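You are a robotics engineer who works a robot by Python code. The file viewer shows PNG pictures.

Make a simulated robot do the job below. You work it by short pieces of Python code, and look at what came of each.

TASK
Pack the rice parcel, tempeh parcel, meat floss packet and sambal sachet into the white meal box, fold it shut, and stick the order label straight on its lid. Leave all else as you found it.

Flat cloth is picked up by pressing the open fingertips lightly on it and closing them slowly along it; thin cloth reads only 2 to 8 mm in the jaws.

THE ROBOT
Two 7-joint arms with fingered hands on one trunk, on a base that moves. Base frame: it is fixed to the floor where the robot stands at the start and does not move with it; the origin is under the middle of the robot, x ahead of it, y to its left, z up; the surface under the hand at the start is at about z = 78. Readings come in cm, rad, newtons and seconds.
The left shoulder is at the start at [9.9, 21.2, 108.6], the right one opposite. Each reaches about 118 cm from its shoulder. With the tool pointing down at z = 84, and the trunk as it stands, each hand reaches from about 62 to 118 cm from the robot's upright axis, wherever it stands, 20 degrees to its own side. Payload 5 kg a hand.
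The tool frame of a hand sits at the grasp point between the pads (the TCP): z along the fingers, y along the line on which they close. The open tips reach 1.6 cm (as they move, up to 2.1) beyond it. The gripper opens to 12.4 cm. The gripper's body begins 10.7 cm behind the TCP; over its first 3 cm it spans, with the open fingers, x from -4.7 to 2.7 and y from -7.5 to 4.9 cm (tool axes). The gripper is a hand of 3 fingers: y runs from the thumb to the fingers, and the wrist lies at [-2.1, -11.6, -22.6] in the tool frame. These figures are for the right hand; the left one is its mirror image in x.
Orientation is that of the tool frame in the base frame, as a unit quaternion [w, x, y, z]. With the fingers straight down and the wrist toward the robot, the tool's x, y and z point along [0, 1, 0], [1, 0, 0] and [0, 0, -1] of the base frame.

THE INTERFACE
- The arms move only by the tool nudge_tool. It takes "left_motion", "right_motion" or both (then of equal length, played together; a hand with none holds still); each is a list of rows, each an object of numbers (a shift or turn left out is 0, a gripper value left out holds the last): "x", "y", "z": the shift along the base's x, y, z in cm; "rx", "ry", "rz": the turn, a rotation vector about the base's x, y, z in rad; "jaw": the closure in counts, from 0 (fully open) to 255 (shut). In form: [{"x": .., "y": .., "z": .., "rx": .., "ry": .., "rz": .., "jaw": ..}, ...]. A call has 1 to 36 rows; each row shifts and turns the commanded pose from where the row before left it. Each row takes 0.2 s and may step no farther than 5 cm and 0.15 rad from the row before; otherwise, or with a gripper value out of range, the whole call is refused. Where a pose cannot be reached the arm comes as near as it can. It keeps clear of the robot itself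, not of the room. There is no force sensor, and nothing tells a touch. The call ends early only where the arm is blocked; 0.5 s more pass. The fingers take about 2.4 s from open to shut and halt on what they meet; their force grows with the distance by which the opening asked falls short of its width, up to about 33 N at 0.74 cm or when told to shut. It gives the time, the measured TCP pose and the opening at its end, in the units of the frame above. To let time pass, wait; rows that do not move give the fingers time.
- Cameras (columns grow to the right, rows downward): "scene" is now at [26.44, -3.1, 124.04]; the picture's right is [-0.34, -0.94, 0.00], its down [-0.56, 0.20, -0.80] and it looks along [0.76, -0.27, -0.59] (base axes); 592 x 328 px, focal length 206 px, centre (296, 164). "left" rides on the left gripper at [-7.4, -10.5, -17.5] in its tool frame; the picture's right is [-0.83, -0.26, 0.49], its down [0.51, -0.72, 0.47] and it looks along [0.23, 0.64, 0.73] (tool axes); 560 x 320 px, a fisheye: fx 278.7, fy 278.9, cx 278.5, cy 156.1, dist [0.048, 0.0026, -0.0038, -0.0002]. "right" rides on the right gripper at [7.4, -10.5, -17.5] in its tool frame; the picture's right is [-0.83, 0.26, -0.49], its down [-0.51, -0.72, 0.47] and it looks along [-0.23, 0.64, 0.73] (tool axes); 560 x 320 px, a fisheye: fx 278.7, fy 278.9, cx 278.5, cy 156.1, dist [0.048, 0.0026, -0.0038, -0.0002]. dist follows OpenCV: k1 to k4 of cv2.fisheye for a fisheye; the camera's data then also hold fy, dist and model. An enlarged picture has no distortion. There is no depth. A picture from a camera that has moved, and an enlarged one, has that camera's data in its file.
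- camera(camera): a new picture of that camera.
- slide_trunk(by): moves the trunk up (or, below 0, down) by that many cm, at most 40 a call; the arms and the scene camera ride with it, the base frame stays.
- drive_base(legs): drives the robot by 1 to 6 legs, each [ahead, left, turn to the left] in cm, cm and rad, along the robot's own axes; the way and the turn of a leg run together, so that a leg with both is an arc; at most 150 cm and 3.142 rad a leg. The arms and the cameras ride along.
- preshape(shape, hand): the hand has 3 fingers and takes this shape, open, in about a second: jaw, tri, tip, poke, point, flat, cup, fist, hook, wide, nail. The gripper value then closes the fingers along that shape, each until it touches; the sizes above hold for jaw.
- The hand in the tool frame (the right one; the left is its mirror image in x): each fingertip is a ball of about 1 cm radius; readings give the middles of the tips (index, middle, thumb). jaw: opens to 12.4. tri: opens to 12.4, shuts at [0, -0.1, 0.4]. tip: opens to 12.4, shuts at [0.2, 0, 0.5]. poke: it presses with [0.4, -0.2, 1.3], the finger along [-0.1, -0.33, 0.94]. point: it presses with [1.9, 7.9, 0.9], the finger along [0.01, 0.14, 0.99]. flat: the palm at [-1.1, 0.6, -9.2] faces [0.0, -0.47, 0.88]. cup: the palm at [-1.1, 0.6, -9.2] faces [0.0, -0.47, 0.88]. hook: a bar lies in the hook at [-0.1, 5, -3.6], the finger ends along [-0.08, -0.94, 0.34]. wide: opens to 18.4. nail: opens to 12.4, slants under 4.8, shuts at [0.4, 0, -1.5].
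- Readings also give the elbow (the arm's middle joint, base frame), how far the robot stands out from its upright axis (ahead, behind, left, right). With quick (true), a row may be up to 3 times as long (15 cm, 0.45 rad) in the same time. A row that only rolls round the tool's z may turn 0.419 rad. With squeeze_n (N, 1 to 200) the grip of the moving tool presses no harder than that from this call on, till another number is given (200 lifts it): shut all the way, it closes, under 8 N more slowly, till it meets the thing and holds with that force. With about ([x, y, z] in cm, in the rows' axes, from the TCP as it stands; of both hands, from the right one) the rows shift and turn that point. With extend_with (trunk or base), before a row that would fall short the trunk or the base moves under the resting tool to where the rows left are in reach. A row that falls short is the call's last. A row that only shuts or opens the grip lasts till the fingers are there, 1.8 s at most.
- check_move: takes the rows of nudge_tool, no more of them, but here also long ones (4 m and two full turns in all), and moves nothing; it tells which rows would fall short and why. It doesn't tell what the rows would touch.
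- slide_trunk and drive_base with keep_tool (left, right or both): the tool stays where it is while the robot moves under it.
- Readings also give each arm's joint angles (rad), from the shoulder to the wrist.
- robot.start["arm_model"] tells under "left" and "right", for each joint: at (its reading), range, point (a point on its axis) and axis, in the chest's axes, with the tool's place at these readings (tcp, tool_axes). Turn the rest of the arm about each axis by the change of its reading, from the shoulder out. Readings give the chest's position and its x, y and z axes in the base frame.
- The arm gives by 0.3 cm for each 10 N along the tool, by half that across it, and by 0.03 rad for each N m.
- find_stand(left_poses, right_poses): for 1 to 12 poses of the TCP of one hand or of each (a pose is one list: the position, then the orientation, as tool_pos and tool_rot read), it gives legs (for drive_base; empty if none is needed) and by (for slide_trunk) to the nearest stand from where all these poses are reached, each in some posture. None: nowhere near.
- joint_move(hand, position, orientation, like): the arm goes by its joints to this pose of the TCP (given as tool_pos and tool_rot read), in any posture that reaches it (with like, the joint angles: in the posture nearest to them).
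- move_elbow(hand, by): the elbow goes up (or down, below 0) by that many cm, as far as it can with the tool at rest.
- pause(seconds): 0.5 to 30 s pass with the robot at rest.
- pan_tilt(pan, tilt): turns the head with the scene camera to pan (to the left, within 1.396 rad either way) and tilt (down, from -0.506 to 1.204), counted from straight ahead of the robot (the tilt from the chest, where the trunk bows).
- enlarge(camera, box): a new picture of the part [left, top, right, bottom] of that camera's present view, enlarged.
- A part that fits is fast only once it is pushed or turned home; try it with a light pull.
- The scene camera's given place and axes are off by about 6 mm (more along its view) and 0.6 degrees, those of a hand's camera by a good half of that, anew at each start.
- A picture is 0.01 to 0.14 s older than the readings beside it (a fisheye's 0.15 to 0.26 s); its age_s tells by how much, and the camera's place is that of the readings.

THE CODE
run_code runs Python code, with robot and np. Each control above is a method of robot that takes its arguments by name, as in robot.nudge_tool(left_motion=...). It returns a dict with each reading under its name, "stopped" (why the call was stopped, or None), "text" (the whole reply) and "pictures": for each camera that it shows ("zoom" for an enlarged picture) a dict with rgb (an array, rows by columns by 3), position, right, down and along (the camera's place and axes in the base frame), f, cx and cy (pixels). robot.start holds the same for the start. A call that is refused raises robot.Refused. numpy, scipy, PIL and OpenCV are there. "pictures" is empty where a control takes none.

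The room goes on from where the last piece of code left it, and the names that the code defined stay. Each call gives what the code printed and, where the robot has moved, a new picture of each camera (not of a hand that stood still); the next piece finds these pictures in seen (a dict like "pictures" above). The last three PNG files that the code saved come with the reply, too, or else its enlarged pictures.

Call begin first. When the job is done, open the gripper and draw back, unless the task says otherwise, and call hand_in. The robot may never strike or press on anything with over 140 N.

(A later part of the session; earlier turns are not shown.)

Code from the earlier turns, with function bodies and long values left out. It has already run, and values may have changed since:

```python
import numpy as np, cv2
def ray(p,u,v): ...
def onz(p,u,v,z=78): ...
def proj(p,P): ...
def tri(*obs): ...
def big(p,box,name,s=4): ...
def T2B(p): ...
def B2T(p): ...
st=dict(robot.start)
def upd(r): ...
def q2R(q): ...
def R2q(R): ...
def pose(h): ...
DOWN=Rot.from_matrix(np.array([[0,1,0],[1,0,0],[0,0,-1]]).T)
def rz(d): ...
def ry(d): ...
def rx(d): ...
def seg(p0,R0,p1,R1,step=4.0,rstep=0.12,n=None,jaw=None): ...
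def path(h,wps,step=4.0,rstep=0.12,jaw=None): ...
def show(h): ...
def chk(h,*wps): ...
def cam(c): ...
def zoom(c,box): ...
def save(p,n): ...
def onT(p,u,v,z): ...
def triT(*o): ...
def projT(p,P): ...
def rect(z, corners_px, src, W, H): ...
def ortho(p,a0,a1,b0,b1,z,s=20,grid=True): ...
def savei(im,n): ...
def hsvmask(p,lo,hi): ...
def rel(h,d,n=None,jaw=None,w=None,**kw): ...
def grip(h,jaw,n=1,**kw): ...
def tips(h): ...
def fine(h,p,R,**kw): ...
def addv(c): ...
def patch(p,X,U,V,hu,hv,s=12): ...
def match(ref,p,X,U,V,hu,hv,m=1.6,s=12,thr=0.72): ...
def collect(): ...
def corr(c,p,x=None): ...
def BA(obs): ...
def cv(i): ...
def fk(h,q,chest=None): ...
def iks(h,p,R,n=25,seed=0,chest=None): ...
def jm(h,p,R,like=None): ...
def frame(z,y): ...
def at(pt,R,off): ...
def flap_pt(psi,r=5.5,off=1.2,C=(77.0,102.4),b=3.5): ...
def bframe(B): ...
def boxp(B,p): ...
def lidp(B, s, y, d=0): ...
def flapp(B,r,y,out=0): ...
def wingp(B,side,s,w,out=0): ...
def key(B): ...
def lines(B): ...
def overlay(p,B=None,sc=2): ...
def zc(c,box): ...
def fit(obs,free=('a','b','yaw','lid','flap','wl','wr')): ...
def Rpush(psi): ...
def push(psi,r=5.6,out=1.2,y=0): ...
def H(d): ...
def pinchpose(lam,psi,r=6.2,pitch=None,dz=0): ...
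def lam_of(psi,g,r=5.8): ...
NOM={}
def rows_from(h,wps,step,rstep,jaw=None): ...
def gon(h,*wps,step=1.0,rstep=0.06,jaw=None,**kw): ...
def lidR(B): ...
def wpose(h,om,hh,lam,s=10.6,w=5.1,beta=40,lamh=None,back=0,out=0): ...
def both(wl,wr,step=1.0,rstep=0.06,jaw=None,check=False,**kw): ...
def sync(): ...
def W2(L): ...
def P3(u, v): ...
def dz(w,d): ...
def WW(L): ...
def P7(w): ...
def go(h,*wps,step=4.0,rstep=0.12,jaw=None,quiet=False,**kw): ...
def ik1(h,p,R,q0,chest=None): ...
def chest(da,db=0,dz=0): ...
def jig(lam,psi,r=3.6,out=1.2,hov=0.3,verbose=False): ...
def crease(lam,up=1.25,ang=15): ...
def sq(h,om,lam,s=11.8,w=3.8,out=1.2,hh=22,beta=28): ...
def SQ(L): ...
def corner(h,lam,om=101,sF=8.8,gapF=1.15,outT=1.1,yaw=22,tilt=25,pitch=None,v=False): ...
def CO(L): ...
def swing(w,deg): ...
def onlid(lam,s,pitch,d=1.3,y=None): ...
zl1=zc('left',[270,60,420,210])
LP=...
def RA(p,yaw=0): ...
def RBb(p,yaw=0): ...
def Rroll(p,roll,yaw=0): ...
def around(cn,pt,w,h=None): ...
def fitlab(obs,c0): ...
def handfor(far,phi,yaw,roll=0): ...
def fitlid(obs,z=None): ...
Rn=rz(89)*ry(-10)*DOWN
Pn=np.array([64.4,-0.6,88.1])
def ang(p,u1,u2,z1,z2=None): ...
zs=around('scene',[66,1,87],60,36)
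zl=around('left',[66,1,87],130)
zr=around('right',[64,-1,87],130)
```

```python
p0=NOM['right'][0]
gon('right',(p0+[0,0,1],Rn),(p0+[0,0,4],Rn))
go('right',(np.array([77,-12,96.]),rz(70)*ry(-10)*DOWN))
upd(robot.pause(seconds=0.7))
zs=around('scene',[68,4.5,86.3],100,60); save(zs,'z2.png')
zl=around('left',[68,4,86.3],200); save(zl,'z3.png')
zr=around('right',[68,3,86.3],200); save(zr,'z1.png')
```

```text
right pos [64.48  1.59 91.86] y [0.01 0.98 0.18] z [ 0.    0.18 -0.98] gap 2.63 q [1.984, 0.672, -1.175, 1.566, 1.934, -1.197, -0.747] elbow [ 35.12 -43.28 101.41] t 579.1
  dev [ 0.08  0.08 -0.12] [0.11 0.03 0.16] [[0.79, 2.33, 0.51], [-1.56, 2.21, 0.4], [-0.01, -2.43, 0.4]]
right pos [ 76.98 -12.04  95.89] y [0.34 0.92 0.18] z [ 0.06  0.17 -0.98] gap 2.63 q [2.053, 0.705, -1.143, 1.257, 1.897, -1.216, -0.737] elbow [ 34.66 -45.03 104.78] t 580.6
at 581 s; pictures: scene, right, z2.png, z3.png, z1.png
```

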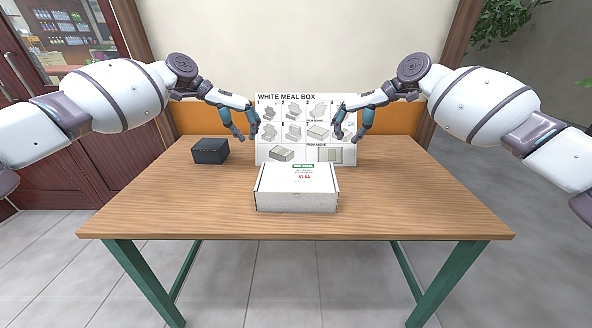

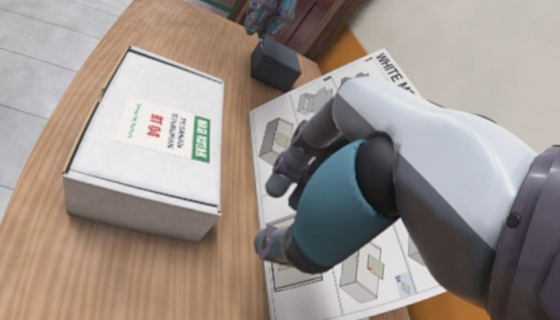

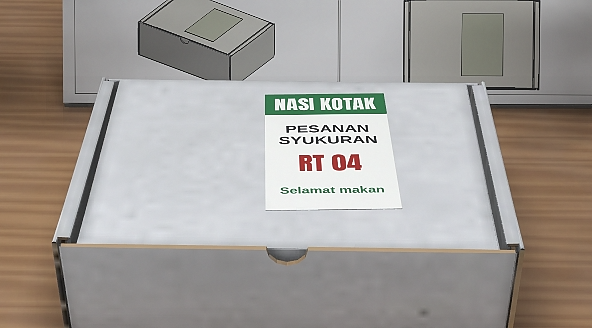

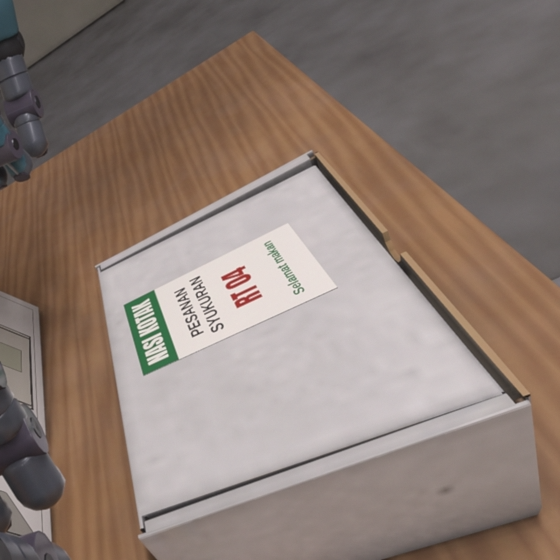

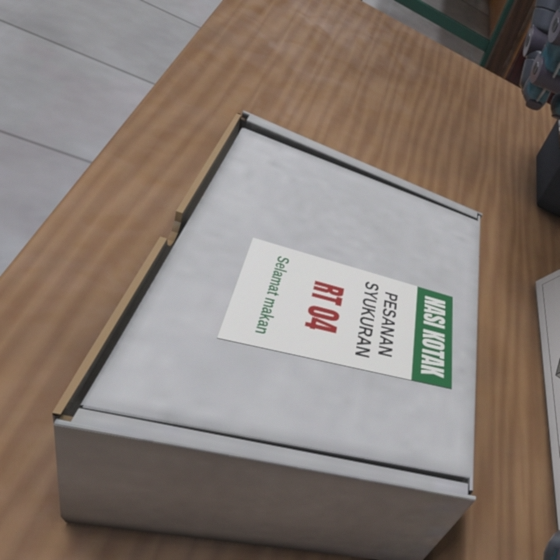

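```python
obs=[(zl,{'FL':(143,375),'FR':(124,305),'NL':(337,287),'NR':(288,223)}),(zr,{'NR':(218,338),'NL':(253,238),'FR':(451,389),'FL':(452,297)}),(zs,{'NL':(265,210),'NR':(402,208),'FR':(383,92),'FL':(264,94)})]
cl,Rl=fitlab(obs,np.array([68,2.5,86.2]))
x=fitlid([(zr,{'FR':(81,405),'BR':(470,478),'BL':(479,220),'FL':(243,127)}),(zl,{'FR':(315,166),'FL':(503,392),'BL':(142,516),'BR':(102,273)}),(zs,{'BL':(120,80),'BR':(466,84)})])
print(rz(-x[3]).apply(cl-x[:3]))
```

```text
centre [68.82  2.4  86.27] yaw,pitch,roll [ 1.6 -1.7  0.1] res [-2.5  3.3 -2.5  2.2 -1.9  3.7 -1.8  2.6 -4.6 -0.8 -3.7 -1.3 -2.1 -1.2 -2.2 -1.4  1.3 -2.3  1.2 -1.8  1.3 -0.4  1.4 -1.4]
lid [68.02  4.67 86.19 -0.61 -1.05] [-3.2 -0.4 -2.  -2.  -4.5  0.4 -5.1 -1.7 -2.8  0.3 -3.2  2.1 -3.5  2.7 -3.7  2.1  1.  -0.6  0.1 -1. ]
[ 0.83 -2.27  0.08]
at 581 s; pictures: none, as the robot has not moved
```

```python
Rm=rx(8)*ry(7)*DOWN
tm=np.array([-1.56,2.25,0.42])
def midat(p): return at(np.array(p,float),Rm,tm)
T0=np.array([75.45,0.85,87.65])
W=[(midat(T0+[0,-3,7]),Rm),(midat(T0+[0,0,2]),Rm)]
r=chk('right',*W)
go('right',*W)
fine('right',midat(T0+[0,0,0.6]),Rm,step=0.7)
sync()
gon('right',(midat(T0+[0,0,0.25]),Rm),(midat(T0+[0,0,0.0]),Rm))
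upd(robot.pause(seconds=0.7)); print(tips('right'))
zl=around('left',[73,1,86.5],100); save(zl,'z3.png')
zs=around('scene',[70,2,86.3],60,36); save(zs,'z2.png')
```

```text
Traceback (most recent call last):
  File "code151", line 6, in <module>
    r=chk('right',*W)
  File "code5", line 49, in chk
    rows=path(h,wps,step=40,rstep=1.0)
  File "code5", line 34, in path
    p1=np.array(w[0],float) if w[0] is not None else p
       ~~~~~~~~^^^^^^^^^^^^
ValueError: setting an array element with a sequence. The requested array has an inhomogeneous shape after 1 dimensions. The detected shape was (2,) + inhomogeneous part.
at 581 s; pictures: none, as the robot has not moved
```

```python
def midat(p): return np.array(p,float)-Rm.apply(tm)
W=[(midat(T0+[0,-3,7]),Rm),(midat(T0+[0,0,2]),Rm)]
r=chk('right',*W)
assert 'every row is in reach' in r['text']
go('right',*W)
fine('right',midat(T0+[0,0,0.6]),Rm,step=0.7)
sync()
gon('right',(midat(T0+[0,0,0.25]),Rm),(midat(T0+[0,0,0.0]),Rm))
upd(robot.pause(seconds=0.7)); print(tips('right'))
zl=around('left',[73,1,86.5],100); save(zl,'z3.png')
zs=around('scene',[70,2,86.3],60,36); save(zs,'z2.png')
```

```text
every row is in reach
right fingertips at the last pose, as now bent (base frame): [[73.0, -20.1, 90.2], [72.2, -22.3, 90.0], [68.3, -19.5, 90.7]]
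right pos [73.52  1.97 90.86] y [ 0.99  0.01 -0.12] z [-0.12  0.14 -0.98] gap 2.63 q [2.217, 0.567, -1.482, 1.58, 1.196, -1.29, 1.1] elbow [ 38.53 -38.66 109.62] t 584.4
right pos [73.42  2.38 89.19] y [ 0.99  0.02 -0.12] z [-0.12  0.14 -0.98] gap 2.63 q [2.192, 0.565, -1.485, 1.581, 1.178, -1.272, 1.098] elbow [ 38.62 -39.04 109.05] t 586.1
right pos [73.16  2.18 88.5 ] y [ 0.99  0.01 -0.12] z [-0.12  0.14 -0.98] gap 2.63 q [2.187, 0.567, -1.497, 1.587, 1.168, -1.264, 1.115] elbow [ 38.3  -38.66 108.71] t 586.8
  dev [-0.11 -0.12 -0.05] [ 0.09  0.05 -0.37] [[0.79, 2.33, 0.51], [-1.56, 2.21, 0.4], [-0.01, -2.43, 0.4]]
[[75.39  3.08 87.88]
 [75.2   0.8  87.65]
 [70.67  2.23 88.45]]
at 588 s; pictures: scene, right, z3.png, z2.png
```

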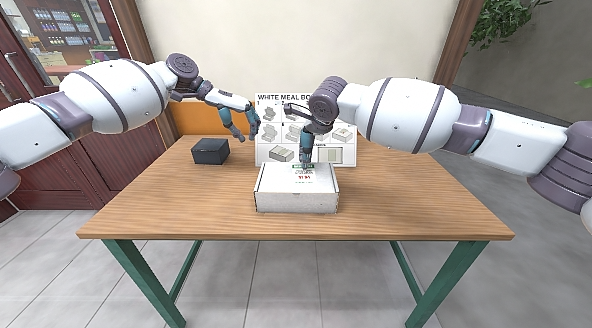

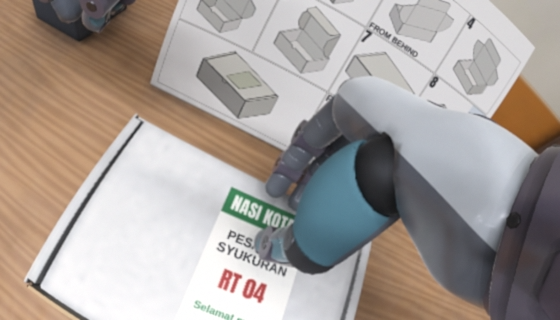

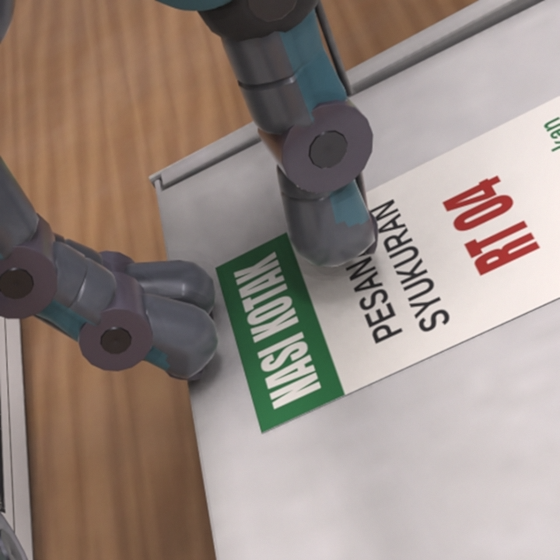

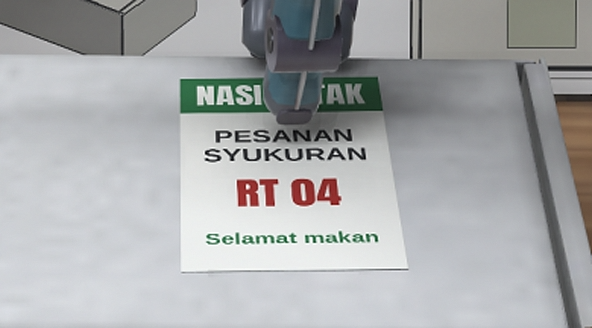

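```python
gon('right',*[(midat(T0+[-0.18*i,0,-0.12]),Rm) for i in range(0,8)])
upd(robot.pause(seconds=0.7)); print(tips('right'))
zl=around('left',[73,1,86.5],100); save(zl,'z3.png')
zs=around('scene',[70,2,86.3],60,36); save(zs,'z2.png')
```

```text
right pos [72.06  2.46 88.72] y [ 0.99  0.02 -0.11] z [-0.12  0.14 -0.98] gap 2.66 q [2.185, 0.579, -1.494, 1.627, 1.155, -1.272, 1.14] elbow [ 38.47 -39.31 109.1 ] t 589.6
  dev [0.06 0.16 0.29] [ 0.09 -0.38 -0.08] [[0.79, 2.33, 0.51], [-1.49, 2.38, 0.5], [0.01, -2.5, 0.46]]
[[74.31  3.34 88.05]
 [74.33  1.06 87.8 ]
 [69.52  2.48 88.54]]
at 590 s; pictures: scene, right, z3.png, z2.png
```

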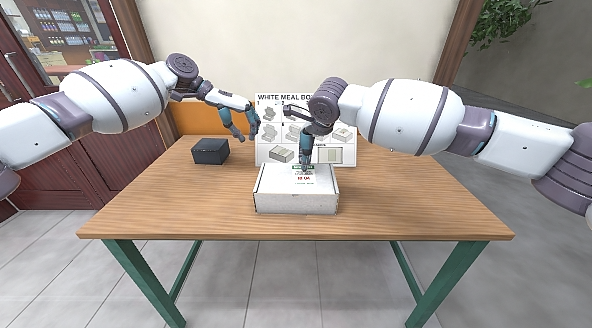

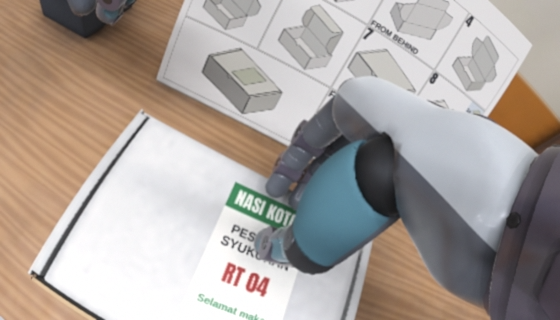

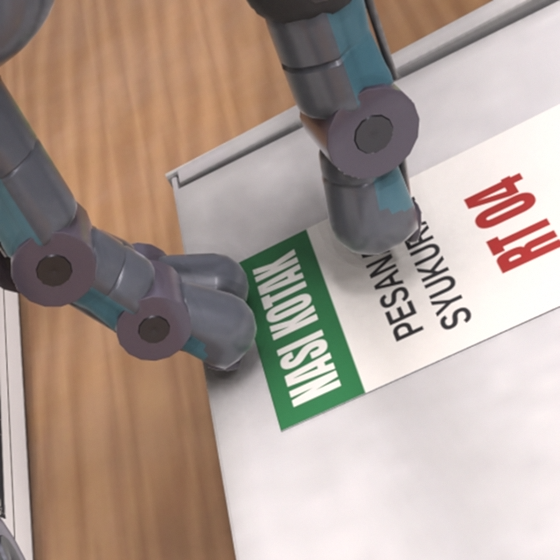

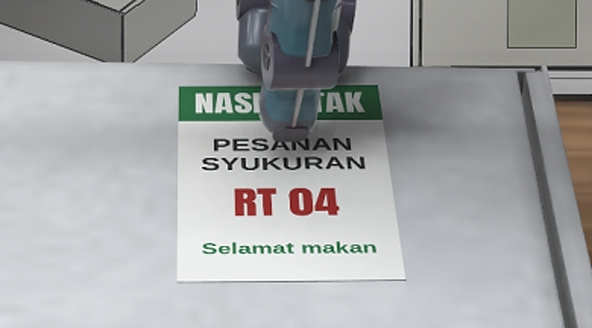

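```python
gon('right',*[(midat(T0+[-1.26-0.17*i,0,0.08]),Rm) for i in range(0,6)])
upd(robot.pause(seconds=0.7)); print(tips('right'))
zl=around('left',[73,1,86.5],100); save(zl,'z3.png')
zs=around('scene',[70,2,86.3],60,36); save(zs,'z2.png')
```

```text
right pos [71.14  2.44 88.63] y [ 0.99  0.01 -0.12] z [-0.12  0.14 -0.98] gap 2.63 q [2.183, 0.588, -1.491, 1.651, 1.154, -1.283, 1.154] elbow [ 37.94 -39.65 108.54] t 591.9
  dev [-0.02  0.14 -0.  ] [ 0.03 -0.05 -0.21] [[0.79, 2.33, 0.51], [-1.5, 2.34, 0.44], [0.01, -2.5, 0.46]]
[[73.38  3.34 87.91]
 [73.37  0.98 87.76]
 [68.59  2.5  88.43]]
at 593 s; pictures: scene, right, z3.png, z2.png
```

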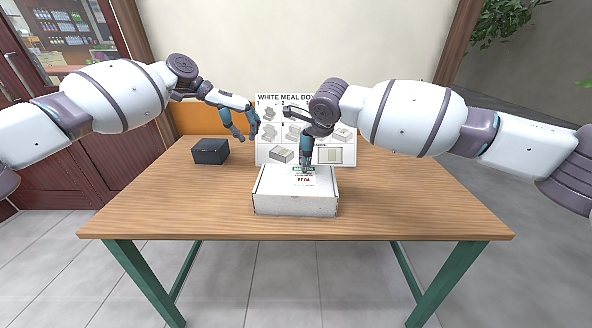

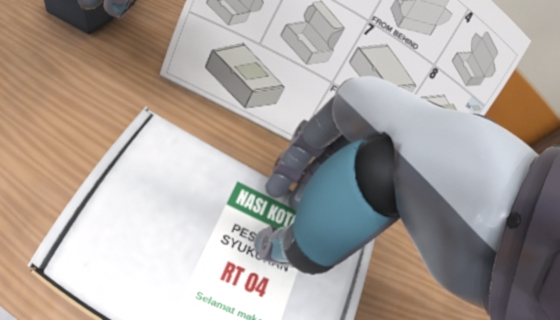

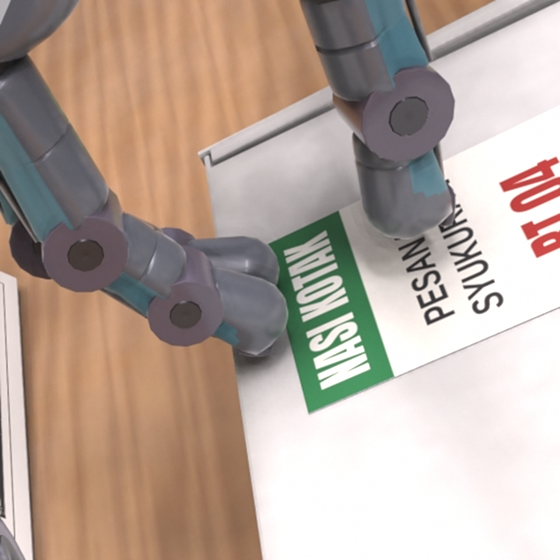

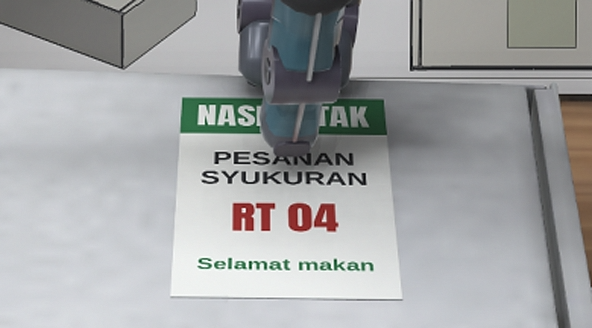

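```python
p0=NOM['right'][0]
gon('right',(p0+[0.1,0,0.8],Rm),(p0+[0,0,4],Rm))
go('right',(np.array([75,-12,96.]),rz(70)*ry(-10)*DOWN))
upd(robot.pause(seconds=0.7))
zs=around('scene',[67,4.5,86.3],100,60); save(zs,'z2.png')
zl=around('left',[67,4,86.3],200); save(zl,'z3.png')
zr=around('right',[67,3,86.3],200); save(zr,'z1.png')
```

```text
right pos [70.92  2.39 92.57] y [ 0.99  0.01 -0.12] z [-0.12  0.14 -0.98] gap 2.68 q [2.238, 0.588, -1.475, 1.648, 1.206, -1.323, 1.14] elbow [ 38.08 -39.87 110.67] t 594.0
  dev [-0.24  0.09 -0.06] [-0.06  0.01 -0.2 ] [[0.79, 2.33, 0.51], [-1.58, 2.26, 0.53], [0.01, -2.5, 0.46]]
right pos [ 75.18 -11.86  95.92] y [0.34 0.93 0.18] z [ 0.06  0.17 -0.98] gap 2.68 q [2.061, 0.744, -1.18, 1.326, 1.918, -1.183, -0.71] elbow [ 33.68 -46.45 105.38] t 596.7
at 597 s; pictures: scene, right, z2.png, z3.png, z1.png
```

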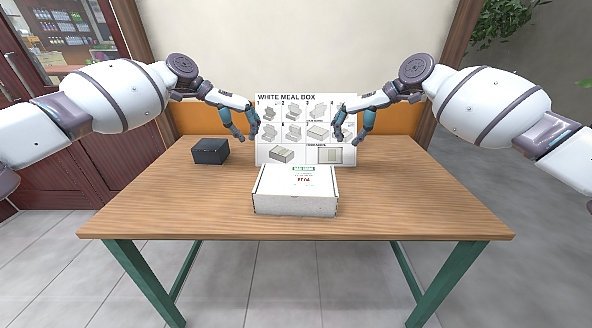

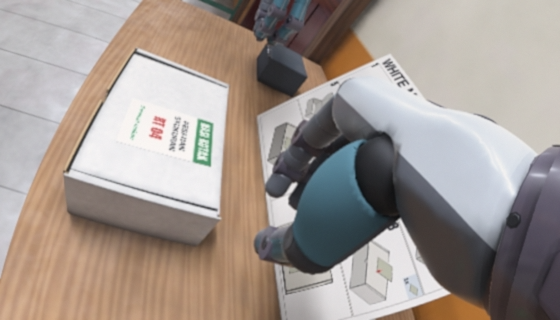

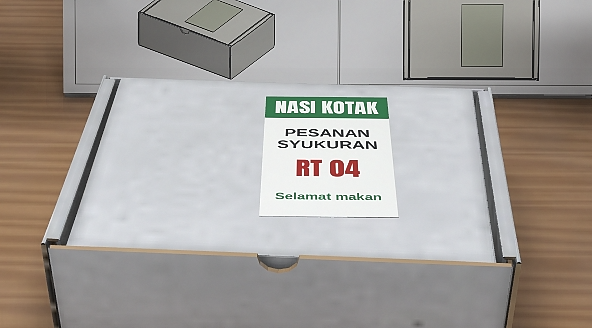

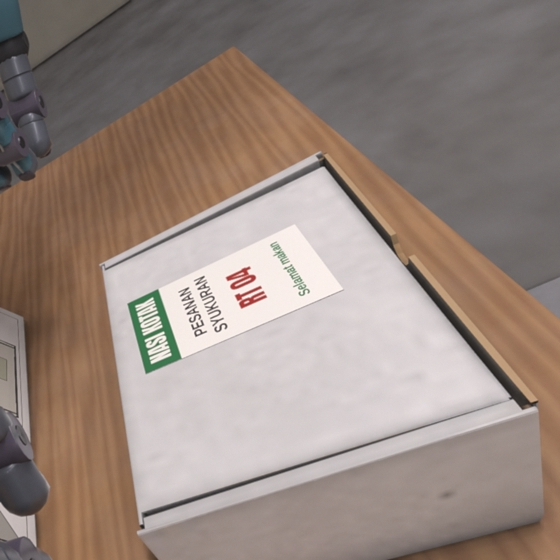

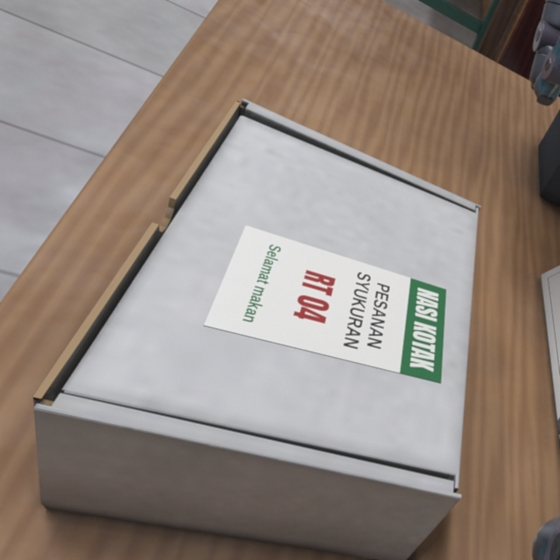

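```python
obs=[(zl,{'FL':(146,374),'FR':(127,304),'NL':(342,290),'NR':(294,224)}),(zr,{'NR':(204,325),'NL':(246,225),'FR':(441,383),'FL':(446,289)}),(zs,{'NL':(259,215),'NR':(398,217),'FR':(387,97),'FL':(266,96)})]
cl,Rl=fitlab(obs,np.array([67,2.5,86.2]))
x=fitlid([(zr,{'FR':(62,391),'BR':(456,474),'BL':(476,212),'FL':(240,115)}),(zl,{'FR':(324,167),'FL':(510,396),'BL':(141,513),'BR':(106,271)}),(zs,{'BL':(120,78),'BR':(472,89)})])
print(rz(-x[3]).apply(cl-x[:3]))
```

```text
centre [67.43  2.54 86.3 ] yaw,pitch,roll [-0.7 -1.6 -0. ] res [-4.   3.3 -2.5  2.2 -1.8  3.5 -1.7  3.1 -5.5 -0.2 -5.1 -0.7 -3.5 -0.1 -3.1 -0.2  0.2 -3.   0.8 -3.2  0.2 -2.   0.3 -2.3]
lid [66.7   4.84 86.26 -2.6  -1.03] [-4.7 -0.7 -1.9 -0.3 -4.5 -0.1 -5.3 -2.8 -4.4  0.4 -2.9  3.4 -3.5  2.7 -4.4  2.8  1.2 -1.1 -1.1 -1.9]
[ 0.84 -2.27  0.05]
at 597 s; pictures: none, as the robot has not moved
```

```python
def press(c,R,jaw,over=0.45):
    c=np.array(c,float)
    grip('right',jaw,1,squeeze_n=200)
    go('right',(np.r_[c[:2],91.0],R),quiet=True)
    fine('right',np.r_[c[:2],88.7],R,step=1.2,quiet=True)
    sync()
    z0=c[2]+1.72
    gon('right',(np.r_[c[:2],z0],R),(np.r_[c[:2],z0-over/2],R),(np.r_[c[:2],z0-over],R))
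    upd(robot.pause(seconds=1.0)); print('  held z',np.round(pose('right')[0],2),'asked',round(z0-over,2))
    gon('right',(np.r_[c[:2],z0+0.3],R),(np.r_[c[:2],91.0],R))
Rp=rz(-1)*ry(-1.3)*DOWN
go('right',(np.array([68,-2,94.]),rz(30)*DOWN),(np.array([67.4,2.6,92.]),Rp))
press([67.4,2.8,86.25],Rp,130)
zl=around('left',[67,3,86.5],150); save(zl,'z3.png')
```

```text
right pos [67.44  2.42 92.09] y [ 1.   -0.02  0.02] z [ 0.02  0.01 -1.  ] gap 2.68 q [2.232, 0.595, -1.499, 1.827, 0.988, -1.443, 1.281] elbow [ 37.76 -40.03 110.5 ] t 600.2
right gap 5.9 tips [[0.8, 3.97, 0.45], [-1.6, 4.01, 0.45], [0.07, -4.16, 0.29]]
Traceback (most recent call last):
  File "code157", line 13, in <module>
    press([67.4,2.8,86.25],Rp,130)
    ~~~~~^^^^^^^^^^^^^^^^^^^^^^^^^
  File "code157", line 5, in press
    fine('right',np.r_[c[:2],88.7],R,step=1.2,quiet=True)
    ~~~~^^^^^^^^^^^^^^^^^^^^^^^^^^^^^^^^^^^^^^^^^^^^^^^^^
  File "code11", line 12, in fine
    go(h,(p,R),quiet=True,**kw)
    ~~^^^^^^^^^^^^^^^^^^^^^^^^^
TypeError: go() got multiple values for keyword argument 'quiet'
at 602 s; pictures: scene, right
```

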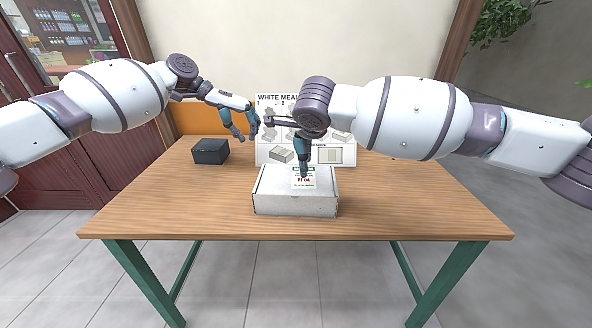

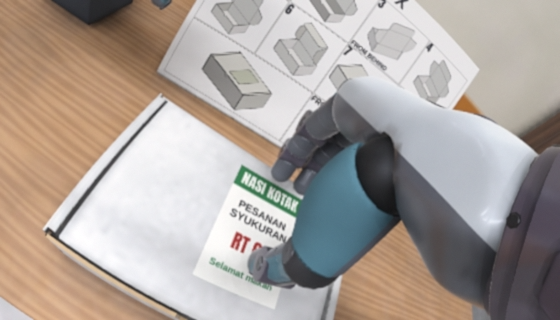

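```python
def press(c,R,jaw,over=0.45):
    c=np.array(c,float)
    grip('right',jaw,1,squeeze_n=200)
    go('right',(np.r_[c[:2],91.0],R),quiet=True)
    fine('right',np.r_[c[:2],88.7],R,step=1.2)
    sync()
    z0=c[2]+1.72
    gon('right',(np.r_[c[:2],z0],R),(np.r_[c[:2],z0-over/2],R),(np.r_[c[:2],z0-over],R))
    upd(robot.pause(seconds=1.0)); print('  held',np.round(pose('right')[0],2),'asked z',round(z0-over,2),st['right_fingertips'])
    z=around('left',[67,3,86.5],150)
    gon('right',(np.r_[c[:2],z0+0.3],R),(np.r_[c[:2],91.0],R))
    return z
z=press([67.4,2.8,86.25],Rp,130); save(z,'z1.png')
zl=around('left',[67,3,86.5],150); save(zl,'z3.png')
```

```text
right gap 5.9 tips [[0.8, 3.97, 0.45], [-1.6, 4.01, 0.45], [0.07, -4.16, 0.29]]
right pos [67.42  2.82 88.65] y [ 1.   -0.02  0.02] z [ 0.02  0.01 -1.  ] gap 5.9 q [2.204, 0.592, -1.527, 1.834, 0.946, -1.417, 1.307] elbow [ 37.78 -40.15 109.1 ] t 604.3
right pos [67.32  2.84 88.07] y [ 1.   -0.02  0.03] z [ 0.03 -0.   -1.  ] gap 5.95 q [2.206, 0.59, -1.546, 1.84, 0.934, -1.41, 1.321] elbow [ 38.02 -39.7  108.66] t 605.0
  dev [-0.08  0.04  0.55] [-0.06 -0.35 -0.2 ] [[0.82, 4.02, 0.5], [-1.6, 4.01, 0.45], [0.07, -4.16, 0.29]]
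  held [67.29  2.87 88.12] asked z 87.52 [[0.84, 3.96, 0.48], [-1.6, 4.01, 0.45], [0.0, -4.12, 0.34]]
right pos [67.13  2.93 90.96] y [ 1.   -0.02  0.02] z [ 0.02 -0.   -1.  ] gap 6.08 q [2.232, 0.586, -1.511, 1.836, 0.974, -1.447, 1.295] elbow [ 38.21 -39.75 110.41] t 607.3
  dev [-0.27  0.13 -0.04] [-0.2   0.04 -0.05] [[0.84, 3.96, 0.48], [-1.6, 4.01, 0.45], [0.0, -4.12, 0.34]]
at 607 s; pictures: scene, right, z1.png, z3.png
```

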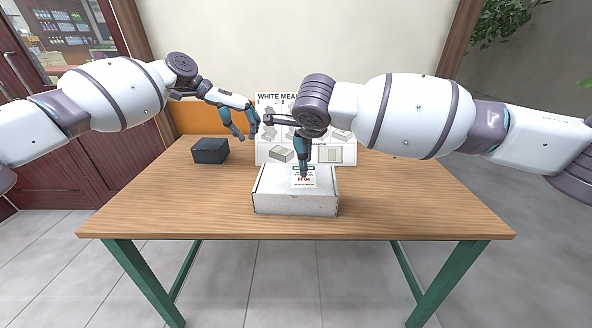

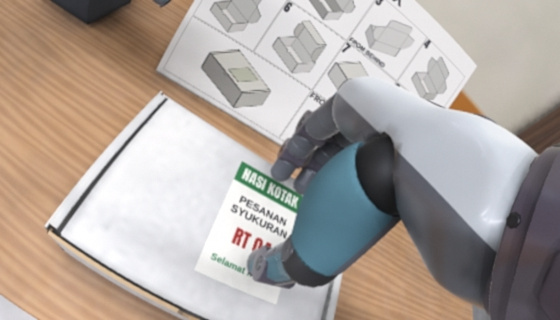

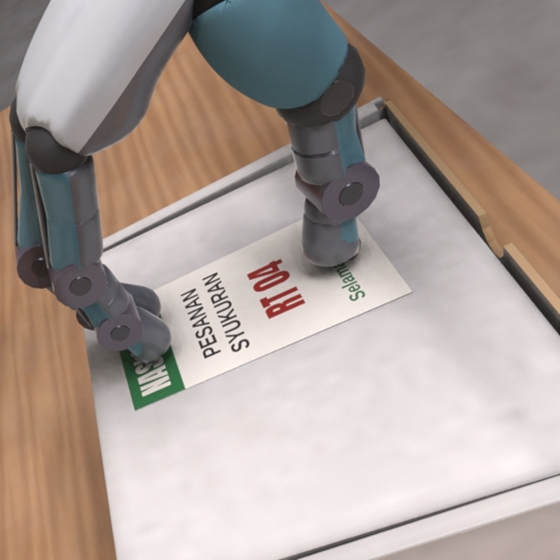

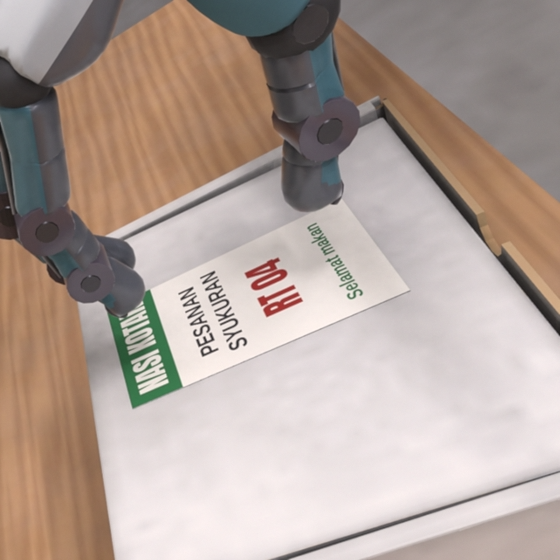

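```python
z=press([67.4,4.9,86.25],Rp,120,over=0.25)
z=press([67.4,0.9,86.25],Rp,120,over=0.25)
z=press([67.4,2.8,86.25],Rp,225,over=0.25); save(z,'z1.png')
zl=around('left',[67,3,86.5],150); save(zl,'z3.png')
```

```text
right gap 6.38 tips [[0.91, 4.16, 0.47], [-1.62, 4.12, 0.44], [-0.01, -4.22, 0.37]]
right pos [67.36  5.03 88.71] y [ 1.   -0.02  0.02] z [ 0.02  0.   -1.  ] gap 6.39 q [2.206, 0.548, -1.536, 1.813, 0.946, -1.426, 1.326] elbow [ 38.84 -38.15 109.52] t 610.0
right pos [67.41  4.87 88.09] y [ 1.   -0.02  0.03] z [ 0.03 -0.   -1.  ] gap 6.51 q [2.196, 0.55, -1.539, 1.817, 0.927, -1.421, 1.328] elbow [ 38.71 -38.26 109.01] t 611.0
  dev [ 0.01 -0.03  0.37] [ 0.01 -0.26  0.12] [[0.79, 4.24, 0.53], [-1.57, 4.25, 0.46], [-0.01, -4.22, 0.37]]
  held [67.4   4.85 88.07] asked z 87.72 [[0.79, 4.24, 0.53], [-1.57, 4.25, 0.46], [0.04, -4.41, 0.41]]
right pos [67.39  5.08 91.05] y [ 1.   -0.02  0.02] z [ 0.02 -0.   -1.  ] gap 6.61 q [2.248, 0.545, -1.527, 1.81, 0.979, -1.449, 1.312] elbow [ 39.01 -37.92 110.74] t 613.3
  dev [-0.01  0.18  0.05] [-0.2   0.04 -0.05] [[0.89, 4.19, 0.44], [-1.51, 4.27, 0.46], [0.04, -4.41, 0.41]]
right gap 6.61 tips [[0.89, 4.19, 0.44], [-1.51, 4.27, 0.46], [0.04, -4.41, 0.41]]
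right pos [67.27  0.96 88.66] y [ 1.   -0.02  0.02] z [ 0.02  0.   -1.  ] gap 6.61 q [2.192, 0.625, -1.524, 1.848, 0.944, -1.405, 1.286] elbow [ 37.24 -41.23 108.87] t 616.7
right pos [67.42  0.82 88.17] y [ 1.   -0.02  0.03] z [ 0.03 -0.   -1.  ] gap 6.61 q [2.185, 0.625, -1.529, 1.85, 0.923, -1.403, 1.29] elbow [ 36.94 -41.39 108.65] t 617.5
  dev [ 0.02 -0.08  0.45] [-0.22 -0.37  0.11] [[0.89, 4.19, 0.44], [-1.56, 4.23, 0.52], [0.04, -4.41, 0.41]]
  held [67.42  0.85 88.16] asked z 87.72 [[0.73, 4.17, 0.53], [-1.56, 4.23, 0.52], [-0.01, -4.28, 0.45]]
right pos [67.48  0.87 90.9 ] y [ 1.   -0.02  0.03] z [ 0.03 -0.01 -1.  ] gap 6.63 q [2.238, 0.623, -1.515, 1.848, 0.974, -1.429, 1.272] elbow [ 37.14 -41.35 110.35] t 620.4
  dev [ 0.08 -0.03 -0.1 ] [-0.38 -0.4   0.05] [[0.73, 4.17, 0.53], [-1.56, 4.23, 0.52], [-0.02, -4.43, 0.48]]
right gap 1.48 tips [[0.81, 1.44, 0.39], [-1.47, 1.45, 0.43], [-0.02, -1.43, 0.19]]
right pos [67.22  2.7  88.59] y [ 1.   -0.02  0.03] z [ 0.03  0.   -1.  ] gap 1.46 q [2.197, 0.593, -1.529, 1.843, 0.93, -1.417, 1.312] elbow [ 37.87 -40.33 109.23] t 624.9
right pos [67.26  3.   88.1 ] y [ 1.   -0.02  0.03] z [ 0.03 -0.01 -1.  ] gap 1.5 q [2.19, 0.585, -1.531, 1.836, 0.927, -1.421, 1.311] elbow [ 38.04 -39.61 108.54] t 625.6
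  dev [-0.14  0.2   0.38] [-0.4  -0.24 -0.21] [[0.84, 1.76, 0.46], [-1.48, 1.67, 0.37], [0.02, -1.84, 0.3]]
  held [67.24  3.03 88.1 ] asked z 87.72 [[0.87, 1.67, 0.52], [-1.48, 1.67, 0.37], [0.0, -1.78, 0.44]]
right pos [67.36  2.92 91.12] y [ 1.   -0.02  0.02] z [ 0.02 -0.01 -1.  ] gap 1.74 q [2.229, 0.583, -1.511, 1.831, 0.97, -1.445, 1.292] elbow [ 38.02 -39.47 110.07] t 628.6
  dev [-0.04  0.12  0.12] [-0.27 -0.05 -0.05] [[0.87, 1.67, 0.52], [-1.48, 1.67, 0.37], [0.15, -1.92, 0.31]]
at 629 s; pictures: scene, right, z1.png, z3.png
```

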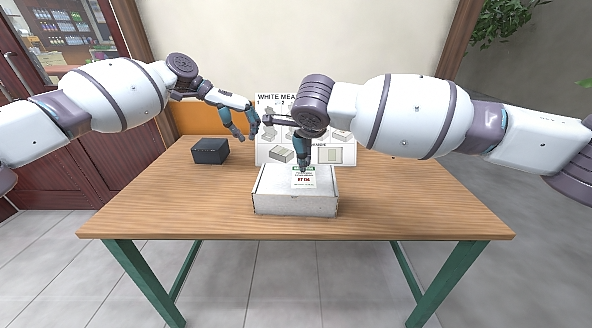

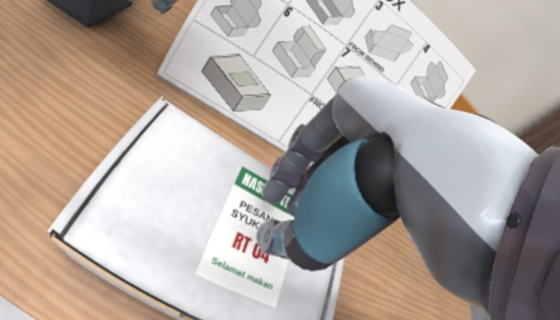

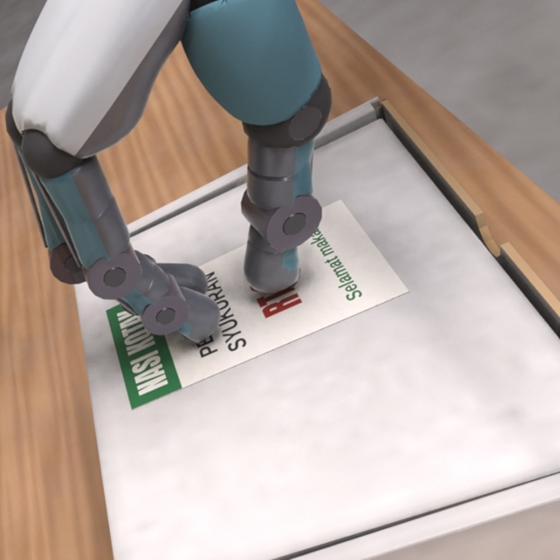

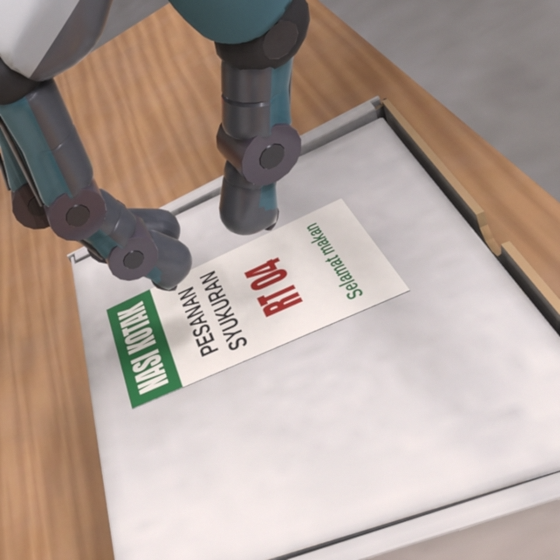

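```python
grip('right',200,1)
Pn=np.array([63.1,0.0,88.1])
go('right',(np.array([65,1,92.]),rz(45)*ry(-5)*DOWN),(Pn+[0,0,2.5],Rn))
fine('right',Pn+[0,0,0.9],Rn,step=1)
sync()
gon('right',(Pn+[0,0,0.4],Rn),(Pn+[0,0,0.05],Rn))
upd(robot.pause(seconds=0.6)); print(tips('right'))
zs0=zc('scene',[272,160,332,196]); save(zs0,'z1.png')
gon('right',*[(Pn+[0,0.2*i,0.0],Rn) for i in range(1,10)])
upd(robot.pause(seconds=0.6)); print(tips('right'))
zs1=zc('scene',[272,160,332,196]); save(zs1,'z2.png')
zl=around('left',[67,3,86.5],150); save(zl,'z3.png')
```

```text
right gap 2.77 tips [[0.96, 2.2, 0.48], [-1.5, 2.25, 0.51], [0.03, -2.43, 0.37]]
right pos [63.05  0.07 90.57] y [0.01 0.98 0.18] z [ 0.    0.18 -0.98] gap 2.82 q [2.025, 0.735, -1.276, 1.614, 2.002, -1.127, -0.785] elbow [ 33.57 -45.81 102.84] t 632.4
right pos [63.19 -0.03 89.05] y [0.02 0.99 0.17] z [ 0.    0.17 -0.99] gap 2.82 q [2.009, 0.737, -1.281, 1.614, 1.983, -1.117, -0.784] elbow [ 33.37 -45.82 102.7 ] t 633.4
right pos [63.26  0.05 88.36] y [0.02 0.99 0.17] z [ 0.    0.17 -0.99] gap 2.69 q [2.009, 0.737, -1.297, 1.611, 1.984, -1.105, -0.792] elbow [ 33.74 -45.92 102.55] t 634.2
  dev [0.16 0.05 0.21] [-0.34 -0.01 -0.18] [[0.96, 2.2, 0.48], [-1.5, 2.25, 0.51], [0.02, -2.35, 0.38]]
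[[62.35  2.31 88.25]
 [64.81  2.31 88.23]
 [63.2  -2.21 87.6 ]]
right pos [62.99  1.77 88.39] y [0.02 0.98 0.17] z [ 0.01  0.17 -0.98] gap 2.57 q [2.007, 0.712, -1.297, 1.616, 1.967, -1.091, -0.766] elbow [ 34.37 -45.06 102.45] t 637.2
  dev [-0.11 -0.03  0.29] [ 0.02 -0.06 -0.32] [[0.96, 2.2, 0.48], [-1.5, 2.25, 0.51], [0.22, -2.31, 0.43]]
[[62.05  4.08 88.28]
 [64.51  4.08 88.26]
 [62.95 -0.49 87.59]]
at 638 s; pictures: scene, right, z1.png, z2.png, z3.png
```

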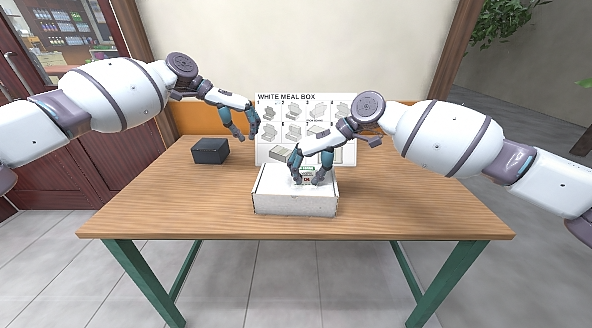

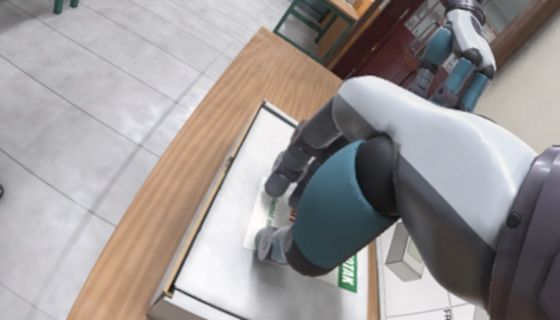

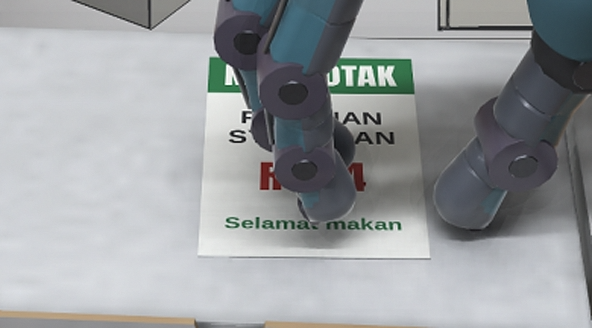

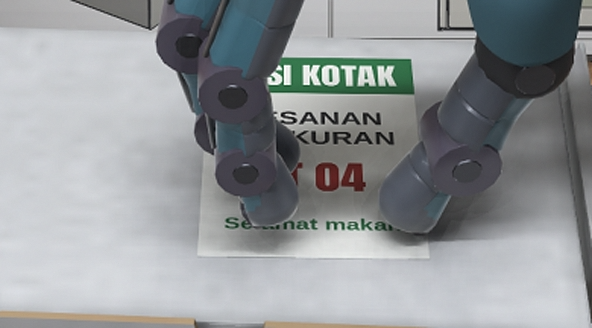

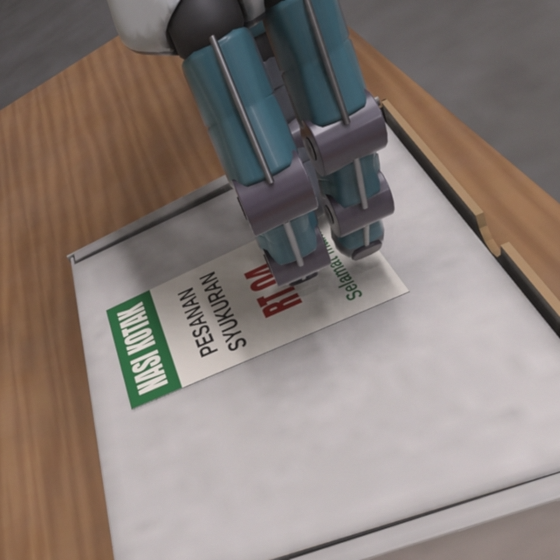

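```python
p0=NOM['right'][0]
gon('right',(p0+[0,0,1],Rn),(p0+[0,0,5],Rn))
go('right',(np.array([68,-12,99.]),rz(60)*ry(-8)*DOWN),(np.array([64,-20,101.]),rz(35)*ry(-5)*DOWN))
go('left',(np.array([72,26,100.]),rz(-60)*ry(-10)*DOWN),(np.array([64,30,101.]),rz(-35)*ry(-5)*DOWN))
grip('right',0,2); grip('left',0,2,squeeze_n=200)
upd(robot.pause(seconds=5))
zs=around('scene',[67,4.5,84],110,70); save(zs,'z2.png')
zl=around('left',[67,4,85],200); save(zl,'z3.png')
zd=around('scene',[90,42.5,82],70,44); save(zd,'z1.png')
for k in ('botL','botR'):
    print(k,np.round(projT(zd,triT((zl1,*LP[k][0]),(zs1,*LP[k][1]))[0]),0))
```

```text
right pos [62.99  1.78 92.99] y [0.02 0.98 0.18] z [ 0.    0.18 -0.98] gap 2.68 q [2.056, 0.707, -1.272, 1.609, 1.991, -1.136, -0.733] elbow [ 34.52 -44.64 104.38] t 639.1
  dev [-0.11 -0.02 -0.11] [ 0.11  0.06 -0.18] [[0.96, 2.2, 0.48], [-1.5, 2.25, 0.51], [-0.07, -2.41, 0.42]]
right pos [ 63.97 -20.16 101.33] y [0.82 0.57 0.09] z [ 0.07  0.05 -1.  ] gap 2.68 q [2.299, 1.096, -1.389, 1.854, 1.564, -1.091, 0.188] elbow [ 21.16 -57.08 111.78] t 641.4
left pos [ 63.76  30.   101.21] y [ 0.82 -0.57  0.08] z [ 0.07 -0.05 -1.  ] gap 1.02 q [2.503, 1.091, -1.656, 1.848, 1.632, -0.99, 0.185] elbow [ 19.8   66.62 115.94] t 644.3
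right gap 11.79 tips [[0.78, 7.12, 0.39], [-1.65, 7.15, 0.54], [-0.04, -7.31, 0.18]]
left gap 11.77 tips [[-0.95, 7.14, 0.37], [1.65, 7.2, 0.39], [0.03, -7.15, 0.21]]
botL [[612. 389.]]
botR [[905. 482.]]
at 663 s; pictures: scene, right, left, z2.png, z3.png, z1.png
```

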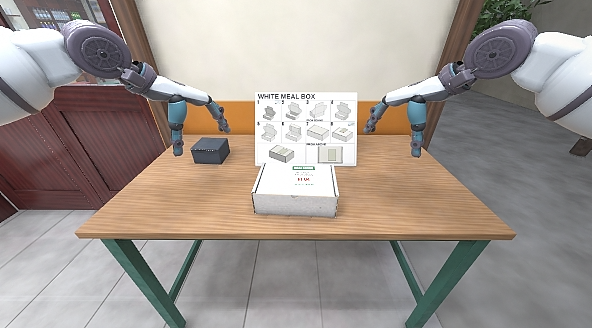

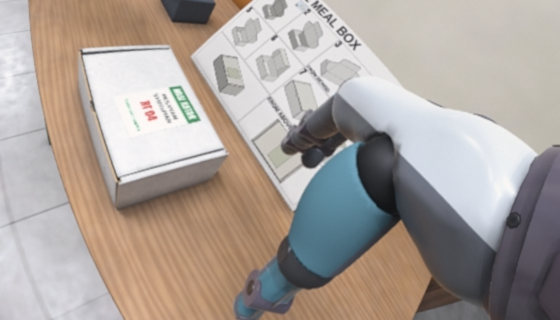

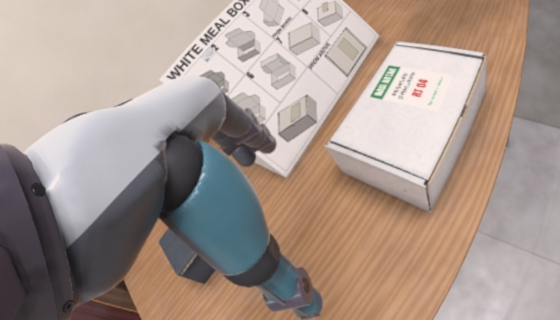

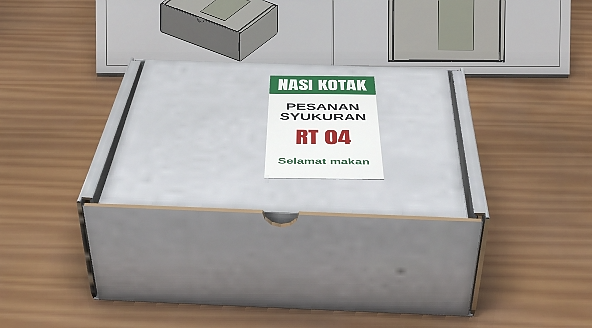

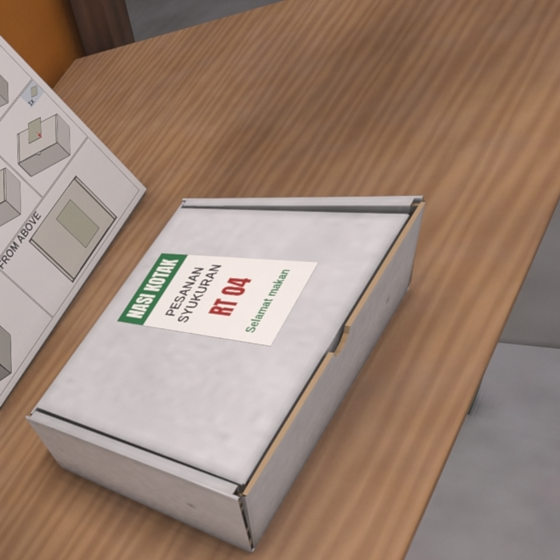

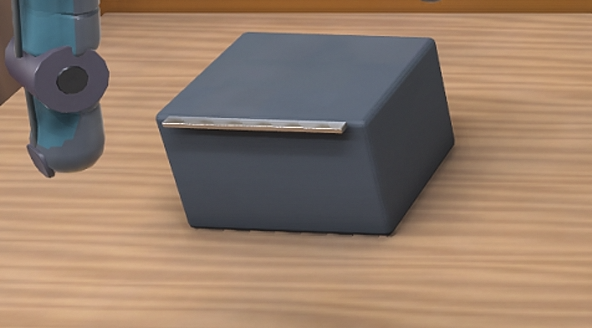

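```python
print(np.round(onT(zd,192,228,77.9),2),np.round(onT(zd,390,235,77.9),2),'before: [87.82 48.42] [87.08 36.76]')
print(np.round(onT(zs,97,75,77.9),2),np.round(onT(zs,569,77,77.9),2),'card bottom corners')
print(np.round(onT(zs,95,297,77.9),2),np.round(onT(zs,472,316,77.9),2),'box front bottom corners')
print(st['left_finger_gap'],st['right_finger_gap'])
```

```text
[87.75 48.37 77.9 ] [87.11 36.78 77.9 ] before: [87.82 48.42] [87.08 36.76]
[86.08 22.18 77.9 ] [ 86.14 -20.04  77.9 ] card bottom corners
[59.13 17.6  77.9 ] [57.68 -6.99 77.9 ] box front bottom corners
11.77 11.79
at 663 s; pictures: none, as the robot has not moved
```

Request:
hand_in()

```text
Handed in.
```

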